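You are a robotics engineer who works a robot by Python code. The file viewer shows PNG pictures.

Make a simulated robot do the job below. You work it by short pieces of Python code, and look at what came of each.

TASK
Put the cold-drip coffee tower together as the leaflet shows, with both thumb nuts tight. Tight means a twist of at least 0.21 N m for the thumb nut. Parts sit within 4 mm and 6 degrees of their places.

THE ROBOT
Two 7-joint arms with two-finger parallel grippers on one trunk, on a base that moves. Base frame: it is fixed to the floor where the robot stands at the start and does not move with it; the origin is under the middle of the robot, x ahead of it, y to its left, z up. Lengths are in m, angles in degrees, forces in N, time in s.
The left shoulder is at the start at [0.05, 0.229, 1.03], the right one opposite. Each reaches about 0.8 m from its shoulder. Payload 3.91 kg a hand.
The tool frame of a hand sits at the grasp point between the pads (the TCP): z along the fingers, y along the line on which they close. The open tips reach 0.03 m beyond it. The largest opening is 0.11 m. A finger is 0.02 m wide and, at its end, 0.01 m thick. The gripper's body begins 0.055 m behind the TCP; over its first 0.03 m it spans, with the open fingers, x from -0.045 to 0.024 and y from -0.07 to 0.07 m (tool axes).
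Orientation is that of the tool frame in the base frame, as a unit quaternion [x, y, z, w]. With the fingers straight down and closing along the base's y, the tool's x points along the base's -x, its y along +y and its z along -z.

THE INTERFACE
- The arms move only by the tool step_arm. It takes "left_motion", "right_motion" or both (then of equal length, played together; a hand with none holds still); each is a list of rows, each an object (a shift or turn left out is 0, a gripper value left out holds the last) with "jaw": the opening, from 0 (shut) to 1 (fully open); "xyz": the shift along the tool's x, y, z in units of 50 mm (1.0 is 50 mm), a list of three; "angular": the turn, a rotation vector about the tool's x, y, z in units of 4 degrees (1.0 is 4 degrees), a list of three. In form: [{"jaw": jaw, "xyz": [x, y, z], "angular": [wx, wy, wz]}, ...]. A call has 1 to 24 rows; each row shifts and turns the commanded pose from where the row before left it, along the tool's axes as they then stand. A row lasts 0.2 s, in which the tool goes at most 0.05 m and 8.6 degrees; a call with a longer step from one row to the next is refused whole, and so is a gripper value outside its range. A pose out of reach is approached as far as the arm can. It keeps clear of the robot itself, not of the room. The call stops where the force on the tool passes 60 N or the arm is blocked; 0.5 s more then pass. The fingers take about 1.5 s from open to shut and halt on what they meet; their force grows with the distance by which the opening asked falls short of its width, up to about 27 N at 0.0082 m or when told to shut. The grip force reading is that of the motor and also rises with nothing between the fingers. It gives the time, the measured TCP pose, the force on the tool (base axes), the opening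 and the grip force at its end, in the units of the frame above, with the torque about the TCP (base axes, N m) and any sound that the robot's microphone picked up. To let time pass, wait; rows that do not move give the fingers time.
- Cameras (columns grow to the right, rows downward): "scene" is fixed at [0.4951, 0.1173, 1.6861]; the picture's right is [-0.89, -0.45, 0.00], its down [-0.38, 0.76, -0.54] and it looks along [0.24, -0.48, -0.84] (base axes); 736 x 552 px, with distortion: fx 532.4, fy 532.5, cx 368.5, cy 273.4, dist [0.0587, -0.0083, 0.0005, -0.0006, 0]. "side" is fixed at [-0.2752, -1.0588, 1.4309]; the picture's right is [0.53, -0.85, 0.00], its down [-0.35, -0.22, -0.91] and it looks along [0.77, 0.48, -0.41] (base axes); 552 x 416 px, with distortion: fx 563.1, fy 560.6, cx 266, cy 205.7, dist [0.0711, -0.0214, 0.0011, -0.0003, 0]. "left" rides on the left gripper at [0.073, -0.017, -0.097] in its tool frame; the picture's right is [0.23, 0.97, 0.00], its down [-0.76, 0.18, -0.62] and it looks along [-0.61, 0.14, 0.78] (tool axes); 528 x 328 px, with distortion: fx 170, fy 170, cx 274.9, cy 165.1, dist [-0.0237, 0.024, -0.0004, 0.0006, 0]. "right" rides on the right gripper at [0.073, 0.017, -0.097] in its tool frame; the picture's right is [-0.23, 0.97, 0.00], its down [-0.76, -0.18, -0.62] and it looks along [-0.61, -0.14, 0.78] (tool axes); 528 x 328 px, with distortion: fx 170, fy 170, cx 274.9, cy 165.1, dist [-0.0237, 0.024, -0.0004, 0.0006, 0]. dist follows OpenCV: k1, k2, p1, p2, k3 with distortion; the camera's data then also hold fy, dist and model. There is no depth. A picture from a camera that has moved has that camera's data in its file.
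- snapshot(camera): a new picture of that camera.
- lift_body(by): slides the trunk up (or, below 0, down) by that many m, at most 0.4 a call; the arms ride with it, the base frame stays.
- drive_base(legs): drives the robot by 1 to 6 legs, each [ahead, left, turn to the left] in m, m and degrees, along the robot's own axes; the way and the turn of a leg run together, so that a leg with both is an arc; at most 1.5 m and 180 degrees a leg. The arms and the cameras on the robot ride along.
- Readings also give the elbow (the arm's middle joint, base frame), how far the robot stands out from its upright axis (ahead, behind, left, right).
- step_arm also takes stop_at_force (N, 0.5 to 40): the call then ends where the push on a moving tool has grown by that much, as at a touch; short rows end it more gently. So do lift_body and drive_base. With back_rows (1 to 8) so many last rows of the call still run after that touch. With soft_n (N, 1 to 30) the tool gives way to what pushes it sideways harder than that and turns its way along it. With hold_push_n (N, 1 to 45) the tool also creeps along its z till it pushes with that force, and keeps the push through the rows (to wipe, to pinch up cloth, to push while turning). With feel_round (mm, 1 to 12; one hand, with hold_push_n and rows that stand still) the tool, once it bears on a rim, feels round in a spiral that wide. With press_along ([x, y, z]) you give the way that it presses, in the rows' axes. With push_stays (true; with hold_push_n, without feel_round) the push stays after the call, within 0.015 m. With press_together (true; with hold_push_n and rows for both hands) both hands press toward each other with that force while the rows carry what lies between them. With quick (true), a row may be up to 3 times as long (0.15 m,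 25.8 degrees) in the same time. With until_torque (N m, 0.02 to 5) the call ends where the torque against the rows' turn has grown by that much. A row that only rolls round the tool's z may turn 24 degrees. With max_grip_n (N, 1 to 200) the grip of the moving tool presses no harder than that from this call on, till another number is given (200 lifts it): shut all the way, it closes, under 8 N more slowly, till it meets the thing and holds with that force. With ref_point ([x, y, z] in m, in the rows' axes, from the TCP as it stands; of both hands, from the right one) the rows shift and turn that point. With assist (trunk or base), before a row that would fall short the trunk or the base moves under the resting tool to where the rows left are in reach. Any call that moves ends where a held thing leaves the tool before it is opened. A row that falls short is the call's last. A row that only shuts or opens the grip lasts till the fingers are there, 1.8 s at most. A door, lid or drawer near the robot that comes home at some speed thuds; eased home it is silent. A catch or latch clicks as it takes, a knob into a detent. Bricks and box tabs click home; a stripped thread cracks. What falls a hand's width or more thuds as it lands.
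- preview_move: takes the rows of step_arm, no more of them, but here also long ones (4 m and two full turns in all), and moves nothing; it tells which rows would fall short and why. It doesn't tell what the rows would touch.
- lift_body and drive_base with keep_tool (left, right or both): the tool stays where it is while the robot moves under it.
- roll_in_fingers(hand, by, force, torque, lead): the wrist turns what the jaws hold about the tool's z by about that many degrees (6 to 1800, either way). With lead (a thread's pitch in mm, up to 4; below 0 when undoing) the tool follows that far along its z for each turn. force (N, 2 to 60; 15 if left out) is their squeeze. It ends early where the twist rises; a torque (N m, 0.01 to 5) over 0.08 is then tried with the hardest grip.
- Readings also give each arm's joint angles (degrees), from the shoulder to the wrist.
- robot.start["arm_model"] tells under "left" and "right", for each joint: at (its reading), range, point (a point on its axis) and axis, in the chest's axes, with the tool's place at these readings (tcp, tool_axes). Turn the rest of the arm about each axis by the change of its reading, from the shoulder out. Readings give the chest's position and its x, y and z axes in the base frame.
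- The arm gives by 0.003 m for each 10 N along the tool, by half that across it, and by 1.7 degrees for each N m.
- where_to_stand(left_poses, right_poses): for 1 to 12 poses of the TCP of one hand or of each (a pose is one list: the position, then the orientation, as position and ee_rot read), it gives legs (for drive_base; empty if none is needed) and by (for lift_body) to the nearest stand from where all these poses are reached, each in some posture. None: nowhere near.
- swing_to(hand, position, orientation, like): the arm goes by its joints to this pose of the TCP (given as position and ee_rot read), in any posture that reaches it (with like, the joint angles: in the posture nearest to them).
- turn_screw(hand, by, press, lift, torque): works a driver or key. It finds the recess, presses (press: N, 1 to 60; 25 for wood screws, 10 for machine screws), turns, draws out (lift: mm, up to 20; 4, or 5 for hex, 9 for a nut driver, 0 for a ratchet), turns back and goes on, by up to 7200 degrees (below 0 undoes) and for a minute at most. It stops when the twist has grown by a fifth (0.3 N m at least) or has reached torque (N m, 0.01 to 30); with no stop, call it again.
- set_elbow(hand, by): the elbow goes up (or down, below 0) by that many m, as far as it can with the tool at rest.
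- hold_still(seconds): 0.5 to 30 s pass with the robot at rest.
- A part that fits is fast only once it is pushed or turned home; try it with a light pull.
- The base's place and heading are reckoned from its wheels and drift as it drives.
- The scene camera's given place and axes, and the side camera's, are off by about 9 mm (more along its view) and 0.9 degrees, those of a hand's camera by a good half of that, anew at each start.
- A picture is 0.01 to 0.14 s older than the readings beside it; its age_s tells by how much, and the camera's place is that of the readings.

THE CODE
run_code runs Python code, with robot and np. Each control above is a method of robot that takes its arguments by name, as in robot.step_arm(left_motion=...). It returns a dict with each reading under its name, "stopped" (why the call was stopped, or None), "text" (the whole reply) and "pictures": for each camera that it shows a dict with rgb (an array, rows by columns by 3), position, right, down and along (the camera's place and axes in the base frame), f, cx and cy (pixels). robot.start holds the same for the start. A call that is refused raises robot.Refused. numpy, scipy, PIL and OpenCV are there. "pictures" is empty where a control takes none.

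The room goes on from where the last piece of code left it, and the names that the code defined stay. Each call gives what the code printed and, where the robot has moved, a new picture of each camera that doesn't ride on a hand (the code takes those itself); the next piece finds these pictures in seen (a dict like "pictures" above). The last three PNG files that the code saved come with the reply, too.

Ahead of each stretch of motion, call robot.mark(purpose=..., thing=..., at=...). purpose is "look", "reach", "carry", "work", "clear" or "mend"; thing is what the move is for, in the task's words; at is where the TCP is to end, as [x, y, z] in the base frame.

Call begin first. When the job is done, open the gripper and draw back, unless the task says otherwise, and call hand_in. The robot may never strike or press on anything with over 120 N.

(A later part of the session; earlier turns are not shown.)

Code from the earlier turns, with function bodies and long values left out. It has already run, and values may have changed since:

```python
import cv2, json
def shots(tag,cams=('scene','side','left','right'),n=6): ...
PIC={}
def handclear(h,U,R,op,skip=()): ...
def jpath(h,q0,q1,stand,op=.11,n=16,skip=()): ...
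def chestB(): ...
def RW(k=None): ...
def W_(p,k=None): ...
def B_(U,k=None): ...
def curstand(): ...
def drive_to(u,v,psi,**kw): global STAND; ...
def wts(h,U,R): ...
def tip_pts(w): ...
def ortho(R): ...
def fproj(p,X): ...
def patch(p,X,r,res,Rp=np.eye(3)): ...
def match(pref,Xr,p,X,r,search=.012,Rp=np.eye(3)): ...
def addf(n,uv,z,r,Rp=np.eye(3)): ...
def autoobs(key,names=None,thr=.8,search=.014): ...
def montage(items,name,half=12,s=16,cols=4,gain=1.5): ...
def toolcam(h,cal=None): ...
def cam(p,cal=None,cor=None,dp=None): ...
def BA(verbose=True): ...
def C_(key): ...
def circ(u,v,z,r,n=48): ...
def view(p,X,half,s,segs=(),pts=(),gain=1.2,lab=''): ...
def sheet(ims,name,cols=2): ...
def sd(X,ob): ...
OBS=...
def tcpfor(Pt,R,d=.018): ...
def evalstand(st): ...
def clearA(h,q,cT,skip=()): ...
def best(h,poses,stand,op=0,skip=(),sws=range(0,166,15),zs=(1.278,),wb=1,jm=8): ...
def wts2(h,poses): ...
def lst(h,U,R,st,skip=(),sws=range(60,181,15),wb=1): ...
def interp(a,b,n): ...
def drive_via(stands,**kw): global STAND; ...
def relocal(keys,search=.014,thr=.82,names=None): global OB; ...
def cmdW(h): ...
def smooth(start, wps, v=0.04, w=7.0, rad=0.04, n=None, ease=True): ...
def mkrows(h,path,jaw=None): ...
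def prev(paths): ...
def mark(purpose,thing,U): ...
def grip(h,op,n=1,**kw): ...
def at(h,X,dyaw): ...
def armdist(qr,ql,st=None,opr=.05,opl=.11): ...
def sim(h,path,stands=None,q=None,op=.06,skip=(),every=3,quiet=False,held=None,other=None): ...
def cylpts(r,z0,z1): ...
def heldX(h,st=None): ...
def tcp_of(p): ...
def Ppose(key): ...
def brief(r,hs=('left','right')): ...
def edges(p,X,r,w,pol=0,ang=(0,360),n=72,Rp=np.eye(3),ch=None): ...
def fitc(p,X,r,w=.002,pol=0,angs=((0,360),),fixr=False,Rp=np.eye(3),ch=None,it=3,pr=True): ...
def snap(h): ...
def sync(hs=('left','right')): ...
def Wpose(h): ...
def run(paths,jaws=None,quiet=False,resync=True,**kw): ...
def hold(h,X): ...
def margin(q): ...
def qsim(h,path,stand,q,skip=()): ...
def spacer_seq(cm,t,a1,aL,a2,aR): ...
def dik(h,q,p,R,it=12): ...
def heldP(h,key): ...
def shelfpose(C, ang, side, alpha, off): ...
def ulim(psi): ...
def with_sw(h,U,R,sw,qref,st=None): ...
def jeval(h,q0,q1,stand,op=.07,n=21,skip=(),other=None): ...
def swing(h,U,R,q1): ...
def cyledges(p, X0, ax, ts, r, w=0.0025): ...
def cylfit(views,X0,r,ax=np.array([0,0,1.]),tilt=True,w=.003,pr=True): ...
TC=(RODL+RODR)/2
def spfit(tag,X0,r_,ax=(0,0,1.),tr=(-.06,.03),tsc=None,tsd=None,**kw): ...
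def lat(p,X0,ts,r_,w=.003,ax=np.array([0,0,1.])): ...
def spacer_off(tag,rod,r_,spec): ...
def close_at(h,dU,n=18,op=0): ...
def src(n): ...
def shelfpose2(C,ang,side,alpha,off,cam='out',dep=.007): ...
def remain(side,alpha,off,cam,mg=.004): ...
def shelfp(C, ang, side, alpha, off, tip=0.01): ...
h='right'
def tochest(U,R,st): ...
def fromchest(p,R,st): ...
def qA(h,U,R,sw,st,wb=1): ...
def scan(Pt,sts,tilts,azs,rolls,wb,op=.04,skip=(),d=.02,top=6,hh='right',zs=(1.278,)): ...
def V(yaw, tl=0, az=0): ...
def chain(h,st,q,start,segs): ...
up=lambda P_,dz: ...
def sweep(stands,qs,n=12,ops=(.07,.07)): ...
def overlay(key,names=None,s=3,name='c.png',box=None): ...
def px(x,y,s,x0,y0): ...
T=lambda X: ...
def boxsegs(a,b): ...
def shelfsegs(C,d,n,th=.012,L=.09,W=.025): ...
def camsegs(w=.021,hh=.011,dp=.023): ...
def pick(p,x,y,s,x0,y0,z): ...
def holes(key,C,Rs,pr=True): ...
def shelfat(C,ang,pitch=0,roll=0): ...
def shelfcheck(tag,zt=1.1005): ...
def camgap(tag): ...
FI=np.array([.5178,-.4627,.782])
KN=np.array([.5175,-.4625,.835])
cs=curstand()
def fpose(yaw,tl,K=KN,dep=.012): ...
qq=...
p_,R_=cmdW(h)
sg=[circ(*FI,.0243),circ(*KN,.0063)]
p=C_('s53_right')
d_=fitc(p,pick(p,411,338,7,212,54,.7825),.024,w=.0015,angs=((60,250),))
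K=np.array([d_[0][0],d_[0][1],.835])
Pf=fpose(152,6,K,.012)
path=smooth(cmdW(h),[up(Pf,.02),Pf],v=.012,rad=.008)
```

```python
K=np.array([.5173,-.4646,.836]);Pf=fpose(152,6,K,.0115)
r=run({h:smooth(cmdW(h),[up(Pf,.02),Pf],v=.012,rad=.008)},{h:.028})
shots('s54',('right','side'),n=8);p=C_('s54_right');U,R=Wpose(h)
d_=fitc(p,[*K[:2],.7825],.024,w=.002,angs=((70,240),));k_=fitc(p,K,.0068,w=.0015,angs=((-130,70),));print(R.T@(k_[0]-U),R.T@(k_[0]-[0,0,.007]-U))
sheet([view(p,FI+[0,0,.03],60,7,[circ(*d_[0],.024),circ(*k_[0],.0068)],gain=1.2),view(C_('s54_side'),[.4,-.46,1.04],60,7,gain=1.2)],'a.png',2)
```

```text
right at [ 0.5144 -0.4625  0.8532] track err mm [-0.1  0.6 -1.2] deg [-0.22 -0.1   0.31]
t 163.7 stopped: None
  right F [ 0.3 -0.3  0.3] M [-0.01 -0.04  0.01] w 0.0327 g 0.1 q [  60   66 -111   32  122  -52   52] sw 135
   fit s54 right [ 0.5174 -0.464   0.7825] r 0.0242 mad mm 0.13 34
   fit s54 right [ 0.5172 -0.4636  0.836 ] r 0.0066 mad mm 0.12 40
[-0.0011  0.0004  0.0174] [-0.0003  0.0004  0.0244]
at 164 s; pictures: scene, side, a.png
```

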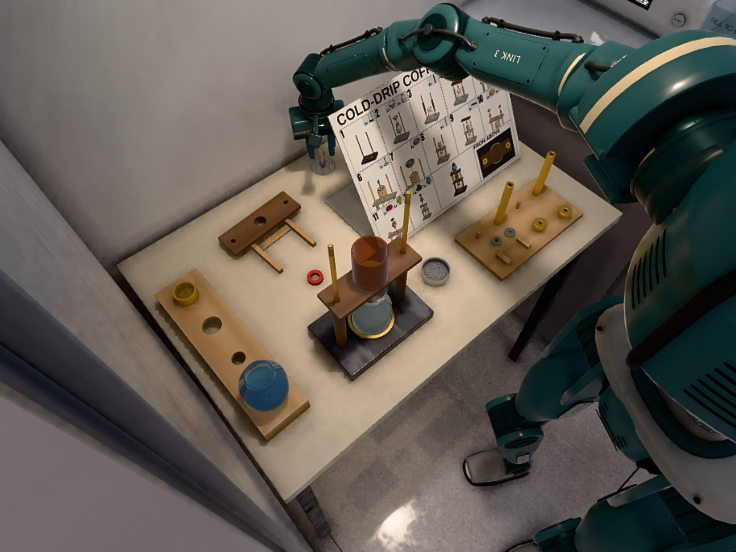

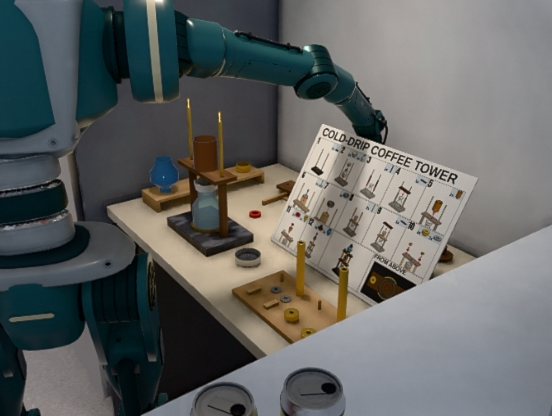

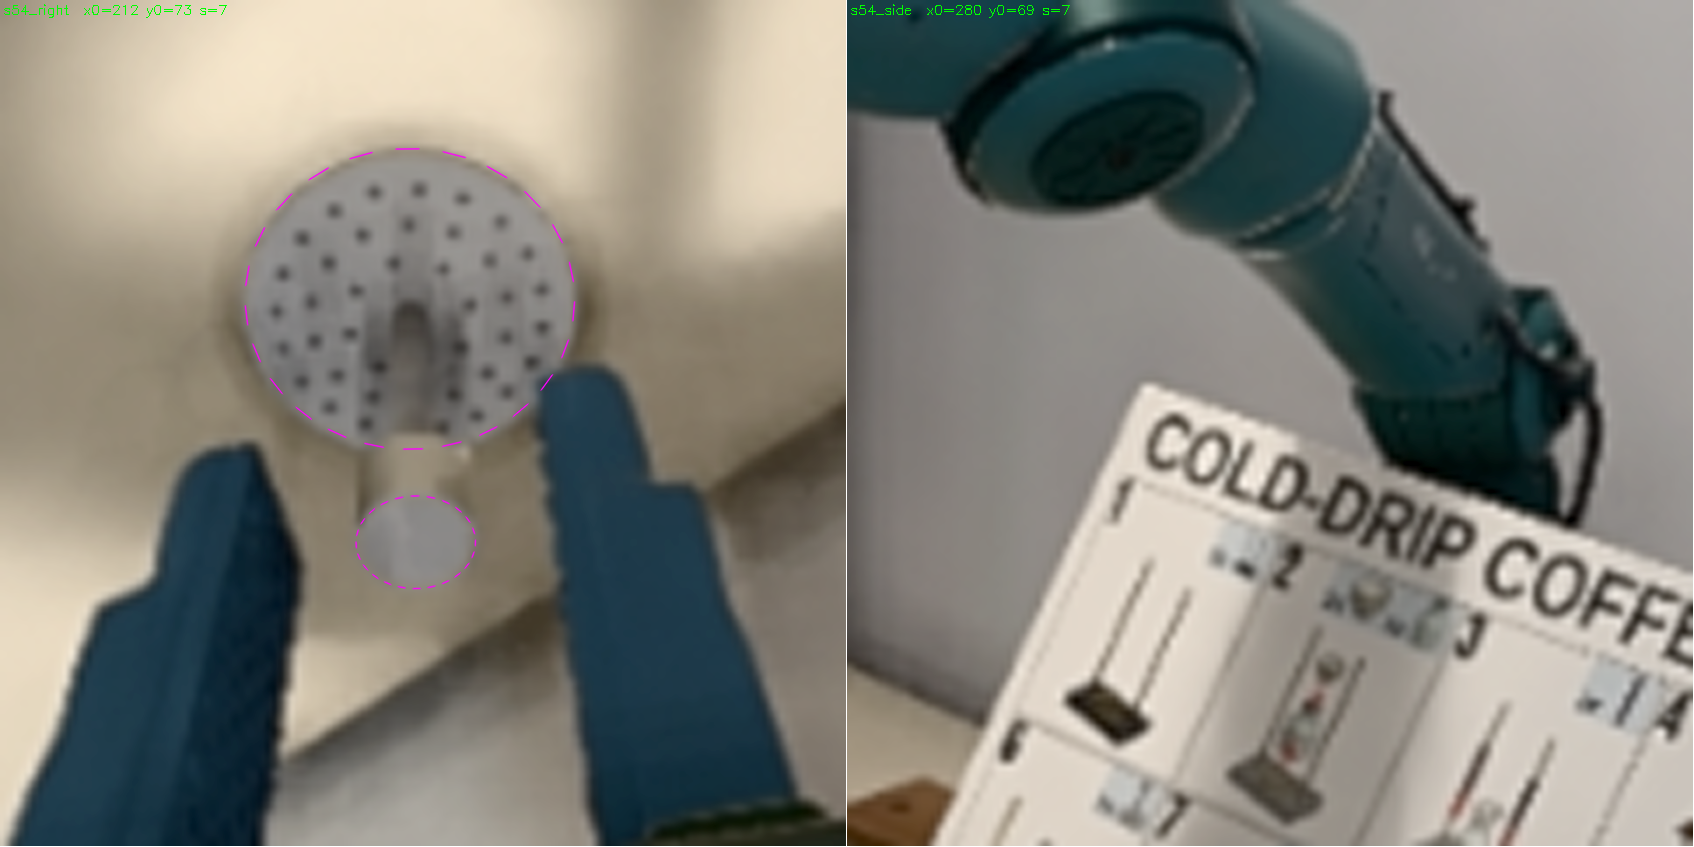

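```python
close_at(h,np.zeros(3),n=12)
shots('s55',('right',),n=8);p=C_('s55_right')
d_=fitc(p,d_[0],.0242,w=.0015,angs=((70,240),),fixr=True);hold(h,d_[0])
FIP=np.vstack([cylpts(.0243,-.003,0),cylpts(.007,0,.054)])
p_,R_=cmdW(h);Pm=at(h,[*TC,1.034],66)
path=smooth((p_,R_),[(p_+[0,0,.04],R_),(p_+[-.003,.035,.062],R_),(np.array([.503,-.385,.97]),R_),(np.array([.43,-.32,1.08]),R_),at(h,[.23,-.289,1.05],55),Pm],v=.04,rad=.03)
sim(h,path,op=.014,held=FIP,skip=('filter',),every=2)
```

```text
t 165.0 stopped: None
  right F [-0.   0.5 -0.5] M [ 0.03 -0.01  0.01] w 0.0133 g 10.7 q [  60   66 -111   32  122  -52   52] sw 135
   fit s55 right [ 0.5175 -0.464   0.7825] r 0.0242 mad mm 0.11 34
held [0.0042 0.0003 0.0706]
   1 [ 0.513 -0.443  0.906] [  74   72 -114   44  111  -57   61] sw 126 err 0.0 (0.034, 'wall') (0.023, 'leaflet') (0.041, 'wall') 0.338
   3 [ 0.503 -0.391  0.962] [  86   73 -115   52  101  -65   71] sw 116 err 0.0 (0.041, 'wall') (0.034, 'wall') (0.05, 'wall') 0.338
   5 [ 0.469 -0.355  1.021] [  97   76 -114   66   92  -75   82] sw 105 err 0.0 (0.073, 'wall') (0.036, 'leaflet') (0.085, 'wall') 0.338
   7 [ 0.428 -0.321  1.077] [ 105   77 -111   76   89  -85   91] sw 97 err 0.0 (0.113, 'wall') (0.069, 'leaflet') (0.069, 'leaflet') 0.338
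   9 [ 0.376 -0.312  1.091] [ 108   80 -110   91   87  -87   87] sw 94 err 0.0 (0.163, 'leaflet') (0.075, 'leaflet') (0.067, 'leaflet') 0.338
   11 [ 0.326 -0.305  1.101] [ 110   83 -109  102   86  -89   83] sw 92 err 0.0 (0.187, 'leaflet') (0.103, 'leaflet') (0.087, 'leaflet') 0.338
   13 [ 0.276 -0.298  1.111] [ 111   83 -108  112   87  -90   79] sw 91 err 0.0 (0.21, 'leaflet') (0.092, 'rodR') (0.084, 'amberT') 0.338
   15 [ 0.222 -0.291  1.119] [ 112   82 -107  121   89  -91   75] sw 91 err 0.0 (0.212, 'leaflet') (0.076, 'amberT') (0.038, 'amberT') 0.338
   17 [ 0.156 -0.291  1.107] [ 110   78 -108  131   88  -88   80] sw 93 err 0.0 (0.189, 'self') (0.043, 'rodR') (0.013, 'amberT') 0.338
   18 [ 0.142 -0.291  1.105] [ 110   77 -108  133   88  -87   82] sw 93 err 0.0 (0.177, 'self') (0.04, 'rodR') (0.01, 'amberT') 0.338
  worst arm (0.034, 'wall') hand (0.023, 'leaflet') held (0.01, 'amberT') arms 0.338 err 0.0 end [ 110   77 -108  133   88  -87   82] sw 93
at 165 s; pictures: scene, side
```

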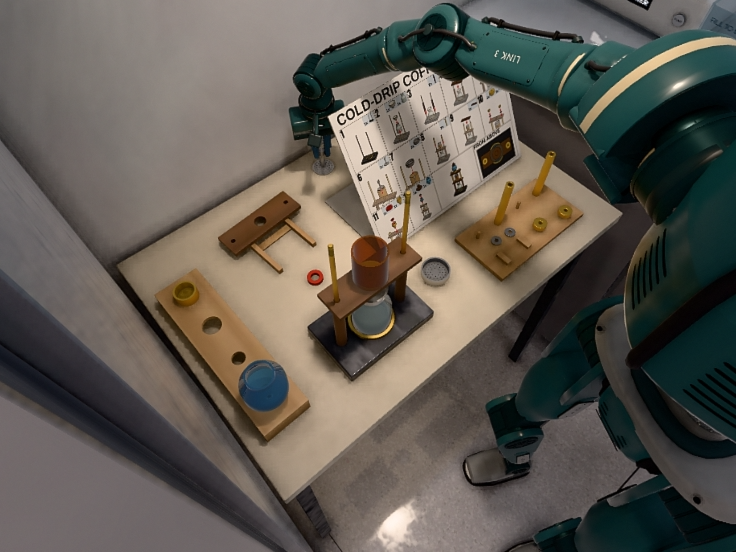

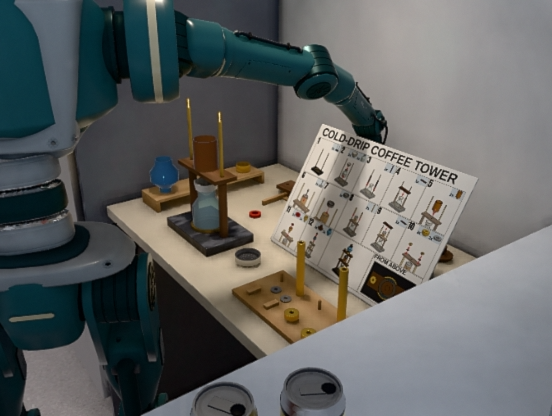

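```python
mark('carry','stem filter into the chamber',at(h,[*TC,.959],66)[0])
r=run({h:path});OBS.pop('filter')
shots('s56',('right','scene','side'),n=8);X,Rr=heldX(h);print(X,Rr[:,2])
sg=[circ(*X,.0242),circ(*TC,1.021,.028),circ(*TC,1.021,.0252)]
sheet([view(C_('s56_right'),X,45,10,sg,gain=1.3),view(C_('s56_side'),[*TC,1.03],30,15,sg,gain=1.3),view(C_('s56_scene'),[*TC,1.03],30,15,sg,gain=1.3)],'a.png',2)
```

```text
right at [ 0.4612 -0.3474  1.0362] track err mm [319.  -56.  -68.4] deg [ -0.18  -0.32 -65.96]
t 167.0 stopped: stopped in row 8 (right hand): the held thing left the tool; the commanded pose is now the measured one
  right F [ 0.4 -0.2 -0.1] M [0.01 0.   0.03] w 0.0 g 21.5 q [ 102   76 -116   69   91  -77   85] sw 104
  > stopped in row 8 (right hand): the held thing left the tool; the commanded pose is now the measured one
[ 0.4646 -0.3493  0.9656] [-0.0029  0.0053  1.    ]
at 167 s; pictures: scene, side, a.png
```

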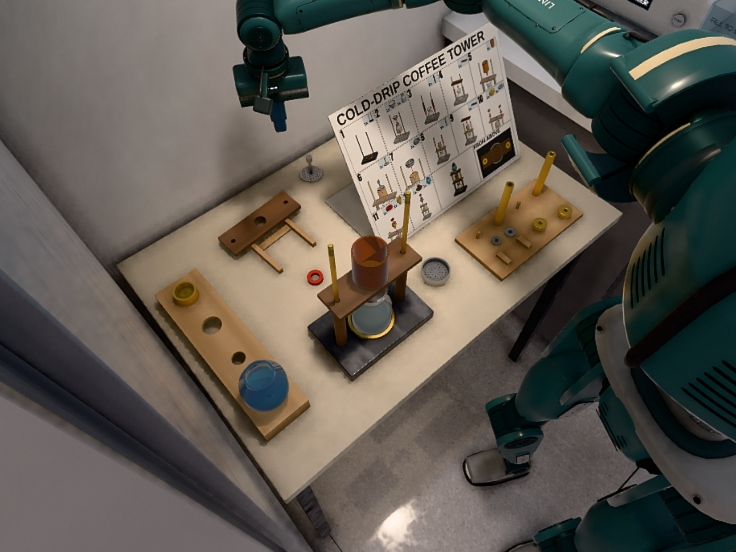

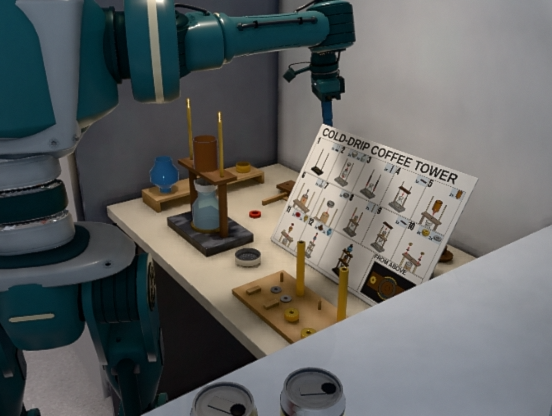

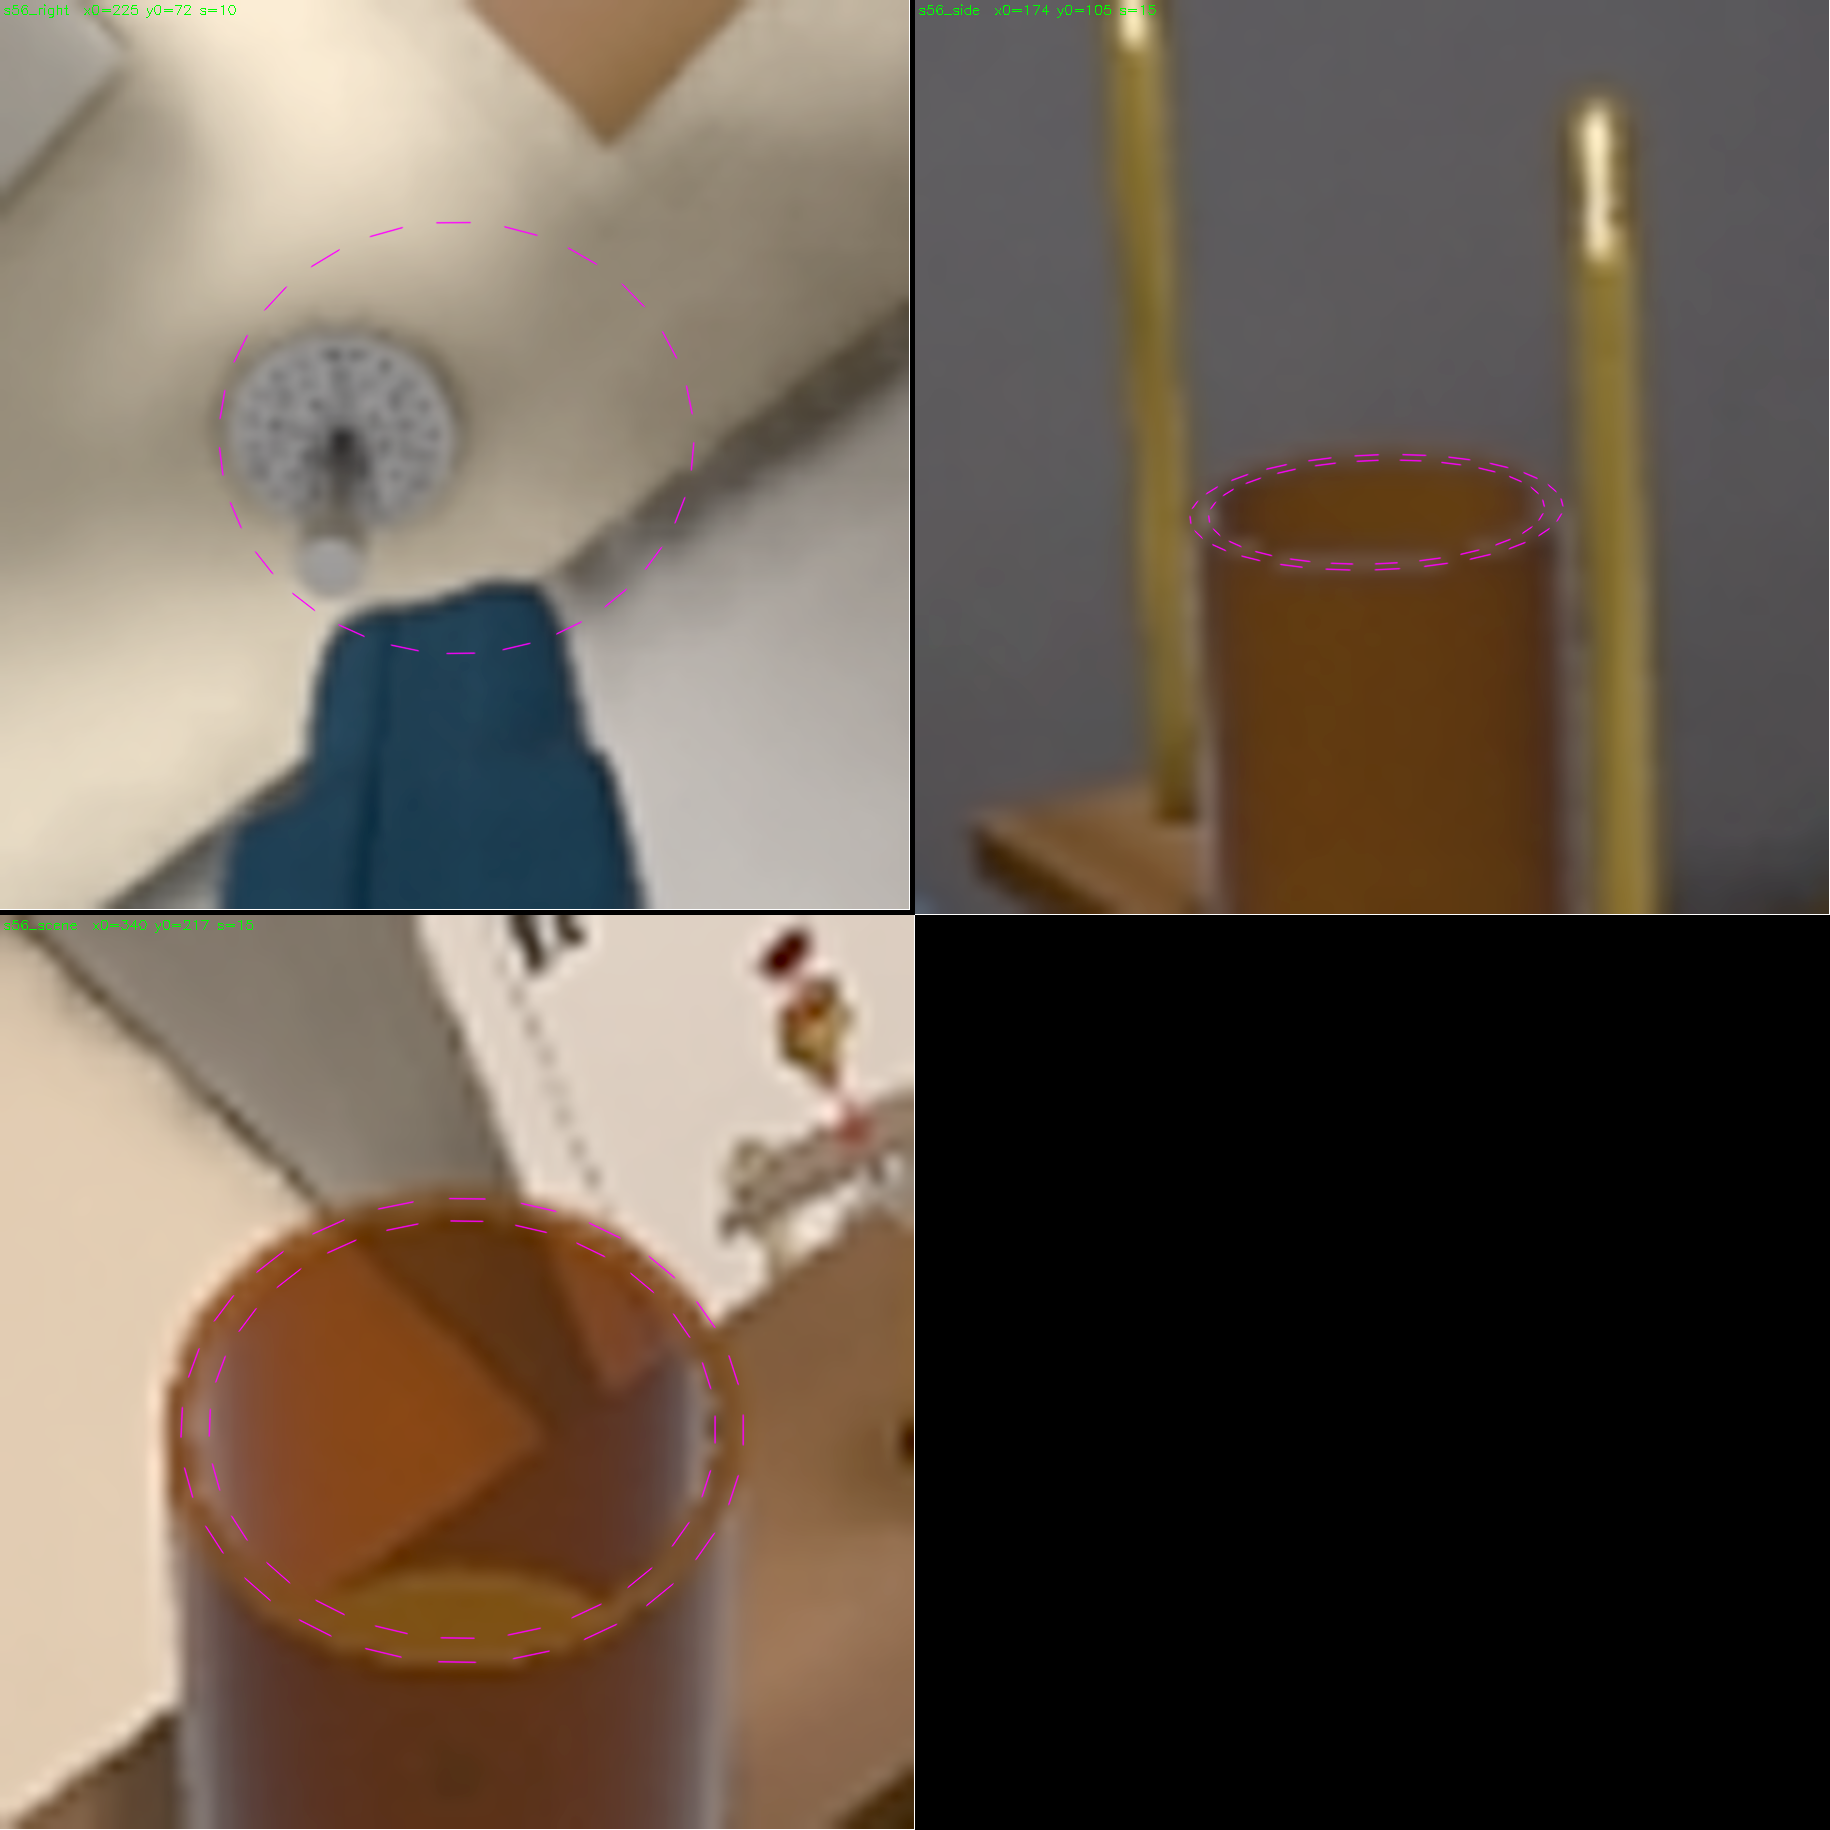

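```python
print(r['text'][:1500]);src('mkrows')
p=C_('s55_right');U,R=Ppose('s55_right')
tl=[np.array([[-.01,s*.0067,z],[.01,s*.0067,z]])@R.T+U for z in(.03,.02,0) for s in(1,-1)]
a=view(p,[*K[:2],.825],45,10,tl+[circ(*k_[0],.0067),circ(*k_[0][:2],.822,.0067)],gain=1.6)
d=cv2.absdiff(PIC['s56_scene']['rgb'],PIC['s51_scene']['rgb'])
sheet([a,cv2.resize(d[0:300,280:580],None,fx=3,fy=3)*2],'a.png')
```

```text
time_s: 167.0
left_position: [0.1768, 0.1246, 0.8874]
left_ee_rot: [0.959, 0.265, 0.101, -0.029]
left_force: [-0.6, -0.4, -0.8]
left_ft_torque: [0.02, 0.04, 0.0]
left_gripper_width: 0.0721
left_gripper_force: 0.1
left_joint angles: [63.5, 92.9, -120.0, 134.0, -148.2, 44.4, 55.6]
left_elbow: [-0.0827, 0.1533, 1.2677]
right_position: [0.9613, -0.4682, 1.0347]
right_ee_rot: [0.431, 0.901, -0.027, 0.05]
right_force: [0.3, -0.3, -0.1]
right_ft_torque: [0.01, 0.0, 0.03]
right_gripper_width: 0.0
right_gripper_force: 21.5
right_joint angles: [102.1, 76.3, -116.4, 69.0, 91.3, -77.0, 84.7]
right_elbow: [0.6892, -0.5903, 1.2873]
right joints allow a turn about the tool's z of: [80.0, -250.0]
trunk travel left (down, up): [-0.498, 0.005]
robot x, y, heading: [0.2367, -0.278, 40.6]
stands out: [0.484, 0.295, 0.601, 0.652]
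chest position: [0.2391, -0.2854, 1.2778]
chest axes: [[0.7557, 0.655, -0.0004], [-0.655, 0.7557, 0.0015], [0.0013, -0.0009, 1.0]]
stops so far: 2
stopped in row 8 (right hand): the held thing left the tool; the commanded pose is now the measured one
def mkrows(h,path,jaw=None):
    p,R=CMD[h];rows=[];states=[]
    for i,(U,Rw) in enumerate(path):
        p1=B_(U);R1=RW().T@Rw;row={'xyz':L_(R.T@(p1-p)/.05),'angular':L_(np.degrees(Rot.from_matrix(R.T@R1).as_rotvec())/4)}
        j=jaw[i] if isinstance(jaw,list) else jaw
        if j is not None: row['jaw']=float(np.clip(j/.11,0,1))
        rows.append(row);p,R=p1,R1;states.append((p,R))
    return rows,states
at 167 s; pictures: a.png
```

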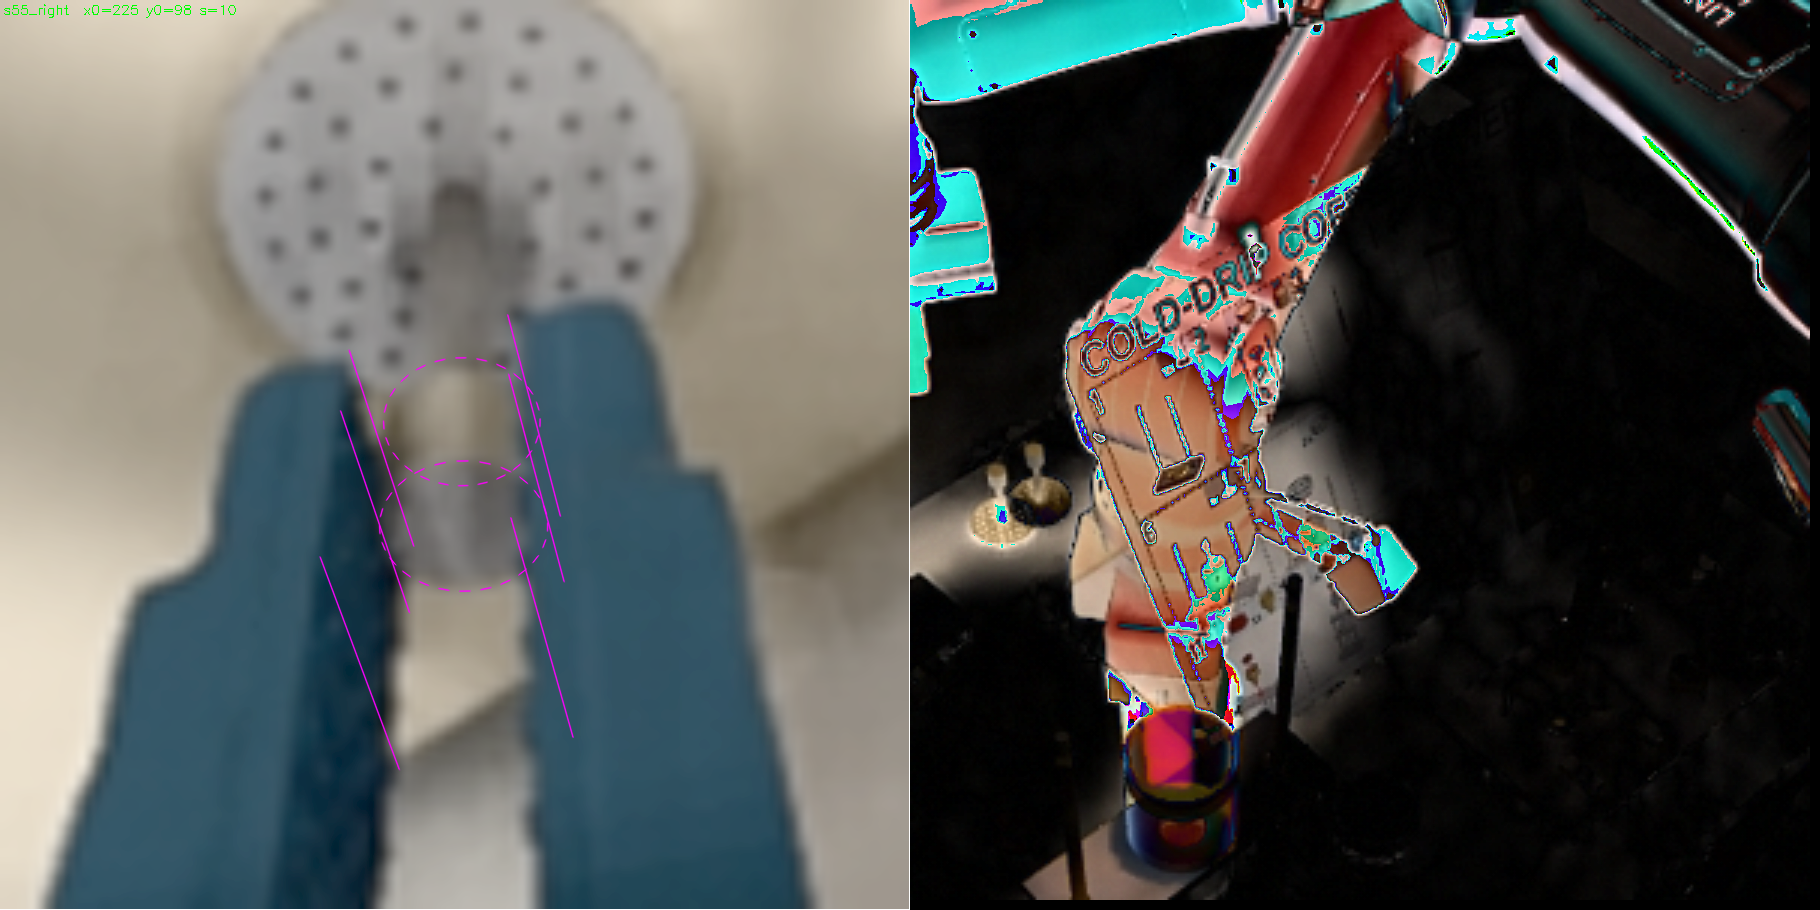

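```python
p=C_('s56_right')
d_=fitc(p,pick(p,340,430,10,225,72,.7825),.0242,w=.003,angs=((40,280),),fixr=True)
fitc(C_('s56_scene'),d_[0],.0242,w=.003,fixr=True)
K=np.array([*d_[0][:2],.836]);Pf=fpose(152,4,K,.016)
p_,R_=cmdW(h)
path=smooth((p_,R_),[(np.array([.503,-.385,.965]),Pf[1]),(Pf[0]+[-.002,.012,.06],Pf[1]),(Pf[0]+[-.001,0,.036],Pf[1])],v=.035,rad=.03)
qq=sim(h,path,op=.034,every=2)
print(qsim(h,smooth(path[-1],[Pf],v=.01),curstand(),qq),handclear(h,*Pf,.03,('table',)))
Pf6=fpose(152,6,K,.016);print(qsim(h,smooth(path[-1],[Pf6],v=.01),curstand(),qq),handclear(h,*Pf6,.03,('table',)))
```

```text
Traceback (most recent call last):
  File "code140", line 2, in <module>
    d_=fitc(p,pick(p,340,430,10,225,72,.7825),.0242,w=.003,angs=((40,280),),fixr=True)
              ~~~~^^^^^^^^^^^^^^^^^^^^^^^^^^^
  File "code112", line 3, in pick
    def pick(p,x,y,s,x0,y0,z): return onz(p,*px(x,y,s,x0,y0),z)
                                      ~~~^^^^^^^^^^^^^^^^^^^^^^
  File "code3", line 13, in onz
    o,d=ray(p,u,v); return o+d*(z-o[2])/d[2]
        ~~~^^^^^^^
  File "code3", line 7, in ray
    n=cv2.undistortPointsIter(np.array([[[u,v]]],float),K(p),np.array(p['dist'],float),None,None,(3,50,1e-9))[0,0]
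                                                        ~^^^
TypeError: 'numpy.ndarray' object is not callable
at 167 s; pictures: none, as the robot has not moved
```

```python
def K(p): return np.array([[p['f'],0,p['cx']],[0,p['fy'],p['cy']],[0,0,1.]])
p=C_('s56_right')
d_=fitc(p,pick(p,340,430,10,225,72,.7825),.0242,w=.003,angs=((40,280),),fixr=True)
fitc(C_('s56_scene'),d_[0],.0242,w=.003,fixr=True)
KN=np.array([*d_[0][:2],.836]);Pf=fpose(152,4,KN,.016)
p_,R_=cmdW(h)
path=smooth((p_,R_),[(np.array([.503,-.385,.965]),Pf[1]),(Pf[0]+[-.002,.012,.06],Pf[1]),(Pf[0]+[-.001,0,.036],Pf[1])],v=.035,rad=.03)
qq=sim(h,path,op=.034,every=2)
print(qsim(h,smooth(path[-1],[Pf],v=.01),curstand(),qq),handclear(h,*Pf,.03,('table',)))
Pf6=fpose(152,6,KN,.016);print(qsim(h,smooth(path[-1],[Pf6],v=.01),curstand(),qq),handclear(h,*Pf6,.03,('table',)))
```

```text
fit s56 right [ 0.5185 -0.4308  0.7825] r 0.0242 mad mm 0.92 48
   fit s56 scene [ 0.5185 -0.4288  0.7825] r 0.0242 mad mm 0.58 72
   1 [ 0.484 -0.368  0.997] [  95   75 -118   60   98  -70   77] sw 110 err 0.0 (0.056, 'wall') (0.031, 'leaflet')  0.338
   3 [ 0.507 -0.397  0.945] [  84   71 -118   47  109  -63   66] sw 121 err 0.0 (0.032, 'wall') (0.028, 'wall')  0.338
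   5 [ 0.515 -0.425  0.896] [  72   67 -116   37  119  -58   57] sw 130 err 0.0 (0.027, 'wall') (0.02, 'wall')  0.338
   6 [ 0.516 -0.43   0.886] [  70   66 -116   35  121  -57   56] sw 131 err 0.0 (0.027, 'wall') (0.019, 'wall')  0.338
  worst arm (0.027, 'wall') hand (0.019, 'wall') held (9, '') arms 0.338 err 0.0 end [  70   66 -116   35  121  -57   56] sw 131
{'clear': (0.013, 'leaflet'), 'jm': 18, 'err': 0.0, 'step': 4, 'tot': 56, 'm6': 56, 'q': [59, 58, -112, 20, 129, -57, 48]} [(0.018, 'wall'), (0.052, 'leaflet'), (0.058, 'sh2')]
{'clear': (0.015, 'leaflet'), 'jm': 25, 'err': 0.0, 'step': 2, 'tot': 34, 'm6': 53, 'q': [62, 60, -114, 27, 125, -53, 53]} [(0.022, 'wall'), (0.045, 'leaflet'), (0.058, 'sh2')]
at 167 s; pictures: none, as the robot has not moved
```

```python
KN=np.array([.518,-.4305,.836]);Pf=fpose(152,6,KN,.016)
path=smooth((p_,R_),[(np.array([.500,-.385,.965]),Pf[1]),(Pf[0]+[-.003,.012,.06],Pf[1]),(Pf[0]+[-.002,0,.036],Pf[1])],v=.035,rad=.03)
mark('mend','stem filter (slipped out, pick up again)',Pf[0])
r=run({h:path},{h:.034})
shots('s57',('right','scene','side'),n=8);p=C_('s57_right')
d_=fitc(p,[*KN[:2],.7825],.0242,w=.003,angs=((60,250),));k_=fitc(p,[*d_[0][:2],.836],.0067,w=.0012,angs=((-130,70),))
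sheet([view(p,KN-[0,0,.03],60,7,[circ(*d_[0],.0242),circ(*k_[0],.0067)],gain=1.2)],'a.png',1)
```

```text
right at [ 0.5115 -0.4283  0.8866] track err mm [-1.7  0.7  0.8] deg [ 0.11 -0.06  0.31]
t 168.8 stopped: None
  right F [-1.4  0.4 -0.3] M [ 0.01 -0.01  0.  ] w 0.0339 g 0.0 q [  72   68 -118   40  117  -54   60] sw 131
   fit s57 right [ 0.5186 -0.4312  0.7825] r 0.0239 mad mm 0.13 38
   fit s57 right [ 0.5192 -0.4313  0.836 ] r 0.0064 mad mm 0.11 40
at 169 s; pictures: scene, side, a.png
```

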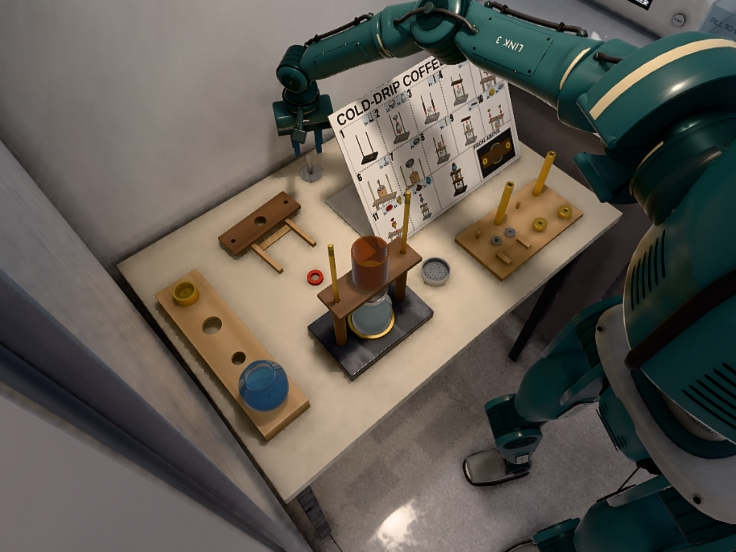

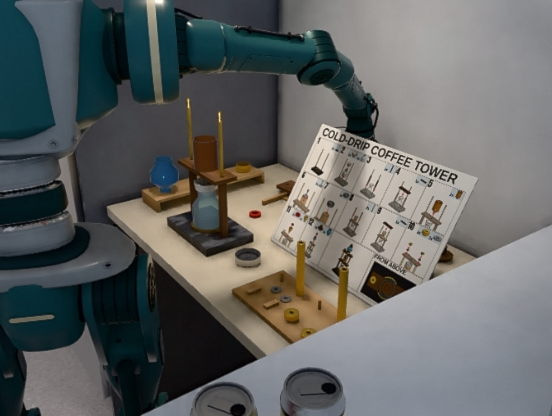

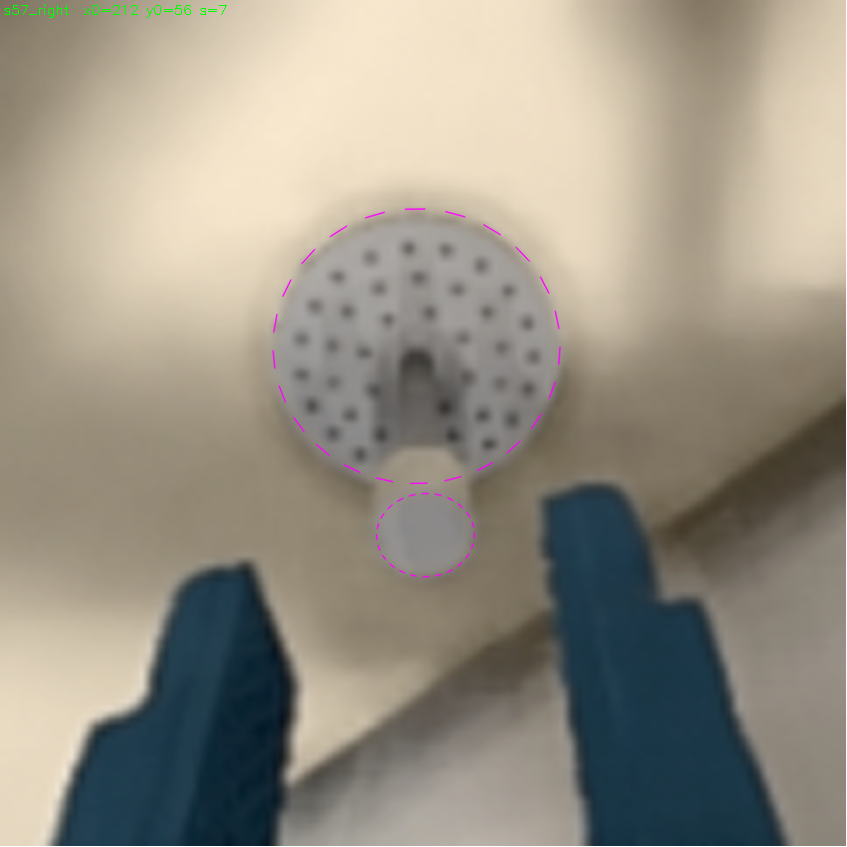

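```python
KN=np.array([.5188,-.4312,.8365]);Pf=fpose(152,6,KN,.0155)
path=smooth(cmdW(h),[up(Pf,.02),Pf],v=.012,rad=.008)
sim(h,path,op=.034,quiet=True)
r=run({h:path})
shots('s58',('right',),n=8);p=C_('s58_right');U,R=Wpose(h)
d_=fitc(p,[*KN[:2],.7825],.0242,w=.002,angs=((70,240),),fixr=True);k_=fitc(p,KN,.0067,w=.0015,angs=((-130,70),));e=R.T@(k_[0]-[0,0,.007]-U);print(R.T@(k_[0]-U),e)
if abs(e[0])<.003 and abs(e[1])<.002:
    close_at(h,np.zeros(3),n=24)
shots('s59',('right',),n=8);p=C_('s59_right')
d_=fitc(p,d_[0],.0242,w=.002,angs=((70,240),),fixr=True)
sheet([view(p,KN-[0,0,.02],45,10,[circ(*d_[0],.0242)],gain=1.4)],'a.png',1)
```

```text
worst arm (0.014, 'leaflet') hand (0.021, 'wall') held (9, '') arms 0.338 err 0.0 end [  61   60 -115   25  127  -54   52] sw 137
right at [ 0.5169 -0.4283  0.8511] track err mm [0.9 1.5 0.2] deg [ 0.24 -0.01 -0.12]
t 170.2 stopped: None
  right F [-0.  -0.2  0.1] M [0.01 0.01 0.02] w 0.0339 g 0.1 q [  61   60 -113   25  126  -54   52] sw 136
   fit s58 right [ 0.5194 -0.4291  0.7825] r 0.0242 mad mm 0.12 34
   fit s58 right [ 0.5185 -0.4285  0.8365] r 0.0066 mad mm 0.1 40
[-0.      0.0005  0.0146] [0.0007 0.0005 0.0216]
t 171.2 stopped: None
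  right F [0.6 0.8 0.2] M [ 0.03 -0.02  0.01] w 0.0131 g 22.5 q [  61   60 -113   25  126  -54   52] sw 136
   fit s59 right [ 0.5194 -0.4291  0.7825] r 0.0242 mad mm 0.08 34
at 171 s; pictures: scene, side, a.png
```

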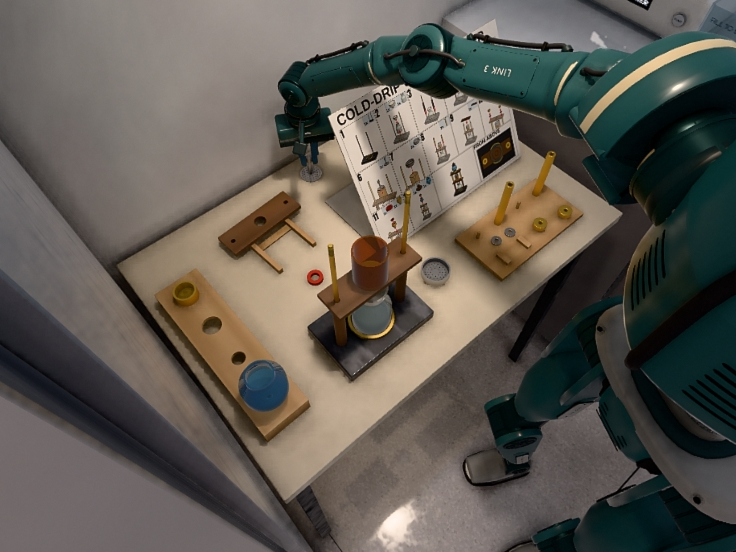

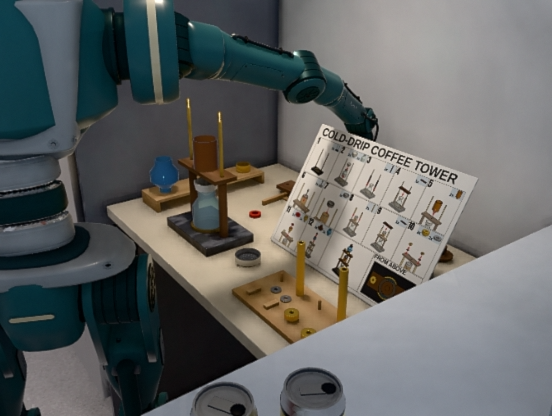

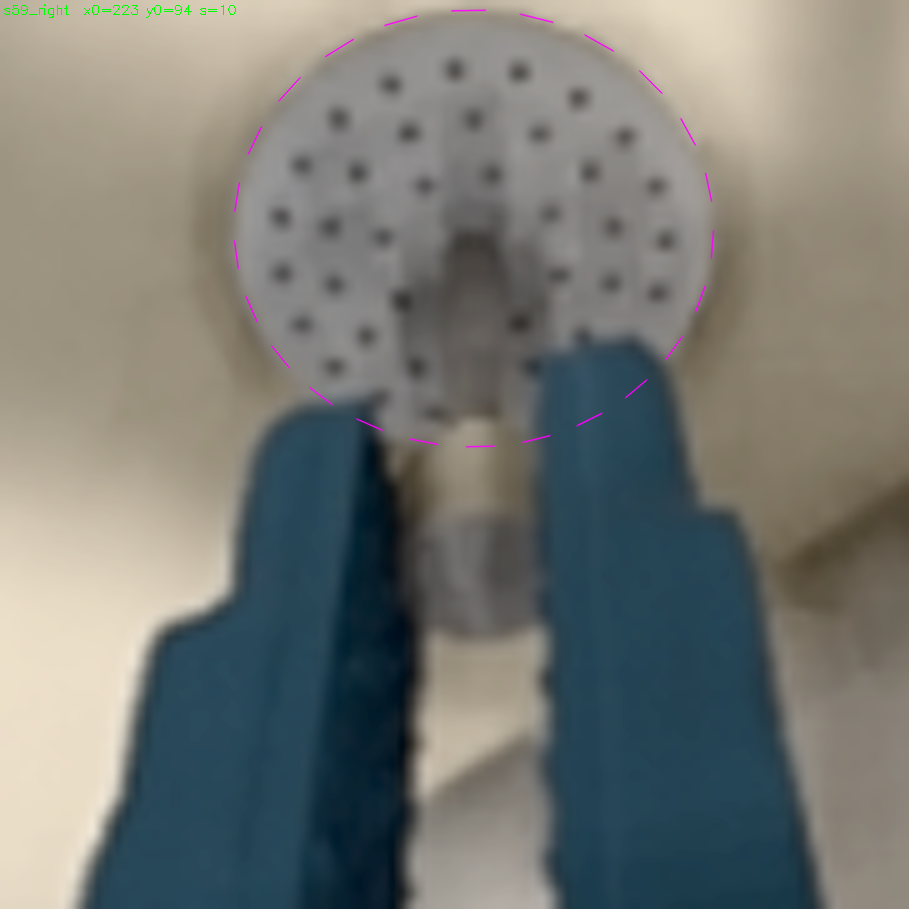

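```python
hold(h,d_[0]);p_,R_=cmdW(h)
mark('mend','stem filter (lift again and carry to the chamber)',at(h,[*TC,.959],66)[0])
r=run({h:smooth((p_,R_),[(p_+[-.003,.003,.03],R_)],v=.012)})
shots('s60',('right',),n=8);p=C_('s60_right');X,Rr=heldX(h)
d2=fitc(p,X,.0242,w=.002,angs=((70,240),),fixr=True);print((d2[0]-X)*1e3)
sheet([view(C_('s59_right'),KN-[0,0,.02],45,8,gain=1.4),view(p,X+[0,0,.034],45,8,[circ(*X,.0242)],gain=1.4)],'a.png',2)
```

```text
held [0.0041 0.0001 0.0682]
right at [ 0.5129 -0.4267  0.8807] track err mm [-0.8 -1.7 -0.1] deg [-0.16  0.02  0.01]
t 172.6 stopped: None
  right F [-0.3  0.7 -1.3] M [-0.02  0.01  0.03] w 0.0131 g 22.3 q [  70   66 -116   37  118  -54   59] sw 131
   fit s60 right [ 0.5157 -0.4279  0.8124] r 0.0242 mad mm 0.19 34
[0.037  0.0714 0.    ]
at 173 s; pictures: scene, side, a.png
```

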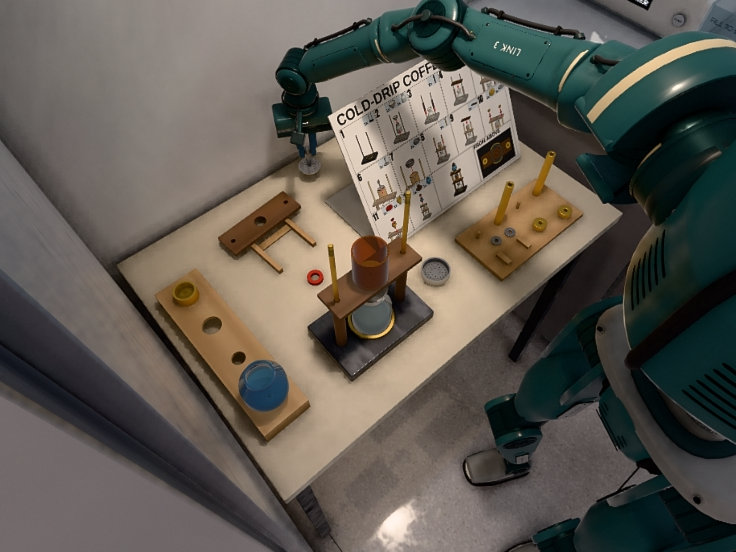

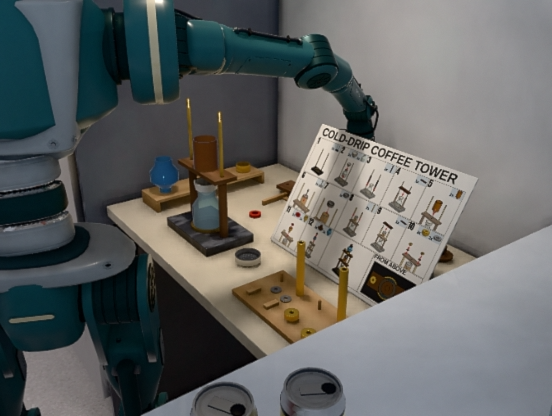

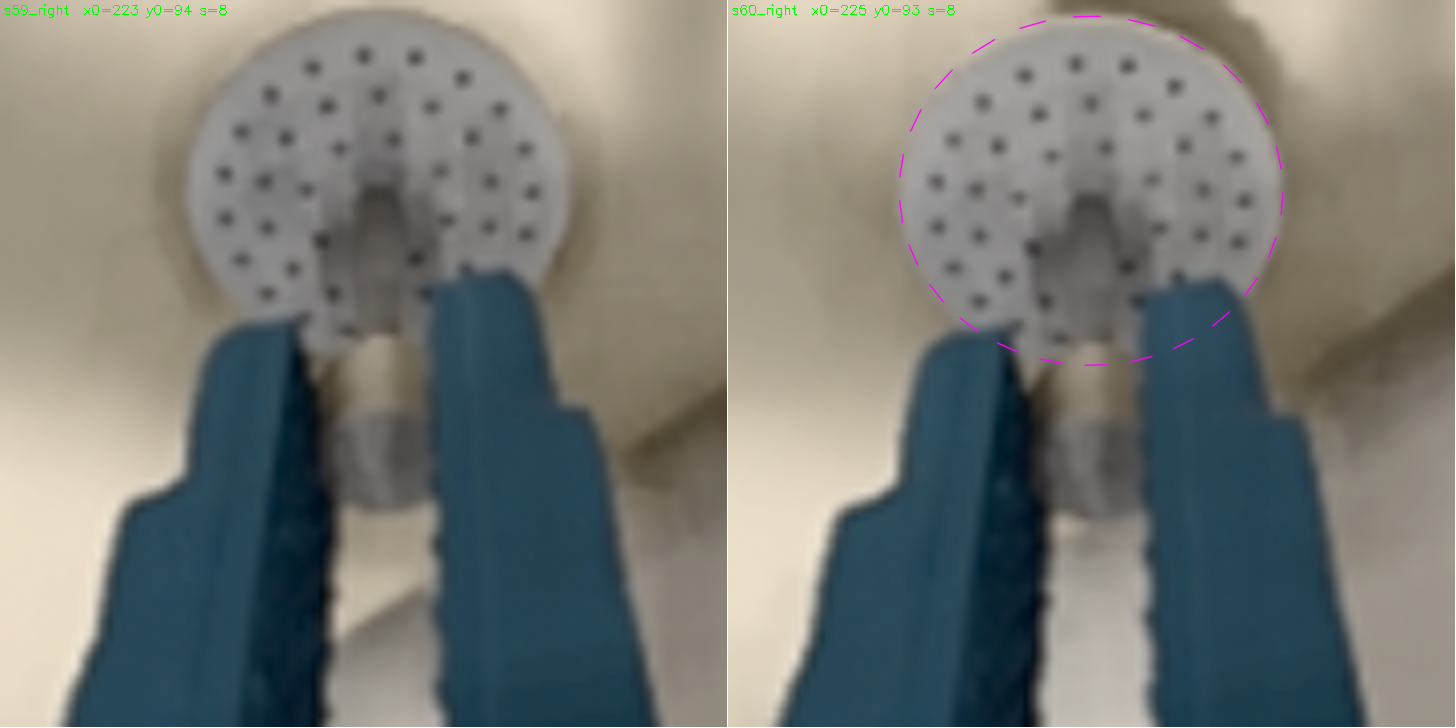

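```python
p_,R_=cmdW(h);Pm=at(h,[*TC,1.034],66)
path=smooth((p_,R_),[(np.array([.505,-.39,.935]),R_),(np.array([.44,-.32,1.04]),R_),at(h,[.23,-.289,1.048],55),Pm],v=.032,rad=.04)
sim(h,path,op=.014,held=FIP,quiet=True)
mark('carry','stem filter into the chamber',at(h,[*TC,.959],66)[0])
r=run({h:path})
shots('s61',('right','scene','side'),n=8);X,Rr=heldX(h);print(X,Rr[:,2])
sg=[circ(*X,.0242),circ(*TC,1.021,.028),circ(*TC,1.021,.0252)]
sheet([view(C_('s61_right'),X,45,10,sg,gain=1.3),view(C_('s61_side'),[*TC,1.03],30,15,sg,gain=1.3),view(C_('s61_scene'),[*TC,1.03],30,15,sg,gain=1.3)],'a.png',2)
```

```text
worst arm (0.036, 'wall') hand (0.02, 'leaflet') held (0.01, 'amberT') arms 0.338 err 0.0 end [ 114   77 -112  133   88  -86   82] sw 94
right at [ 0.1419 -0.2894  1.0998] track err mm [-0.9  1.9 -2.4] deg [-0.17 -0.07 -0.13]
t 176.7 stopped: None
  right F [ 1.  -0.2 -0.2] M [0.01 0.01 0.01] w 0.0131 g 22.4 q [ 111   77 -111  133   88  -86   82] sw 94
[ 0.1441 -0.2876  1.0316] [-0.0012  0.0029  1.    ]
at 177 s; pictures: scene, side, a.png
```

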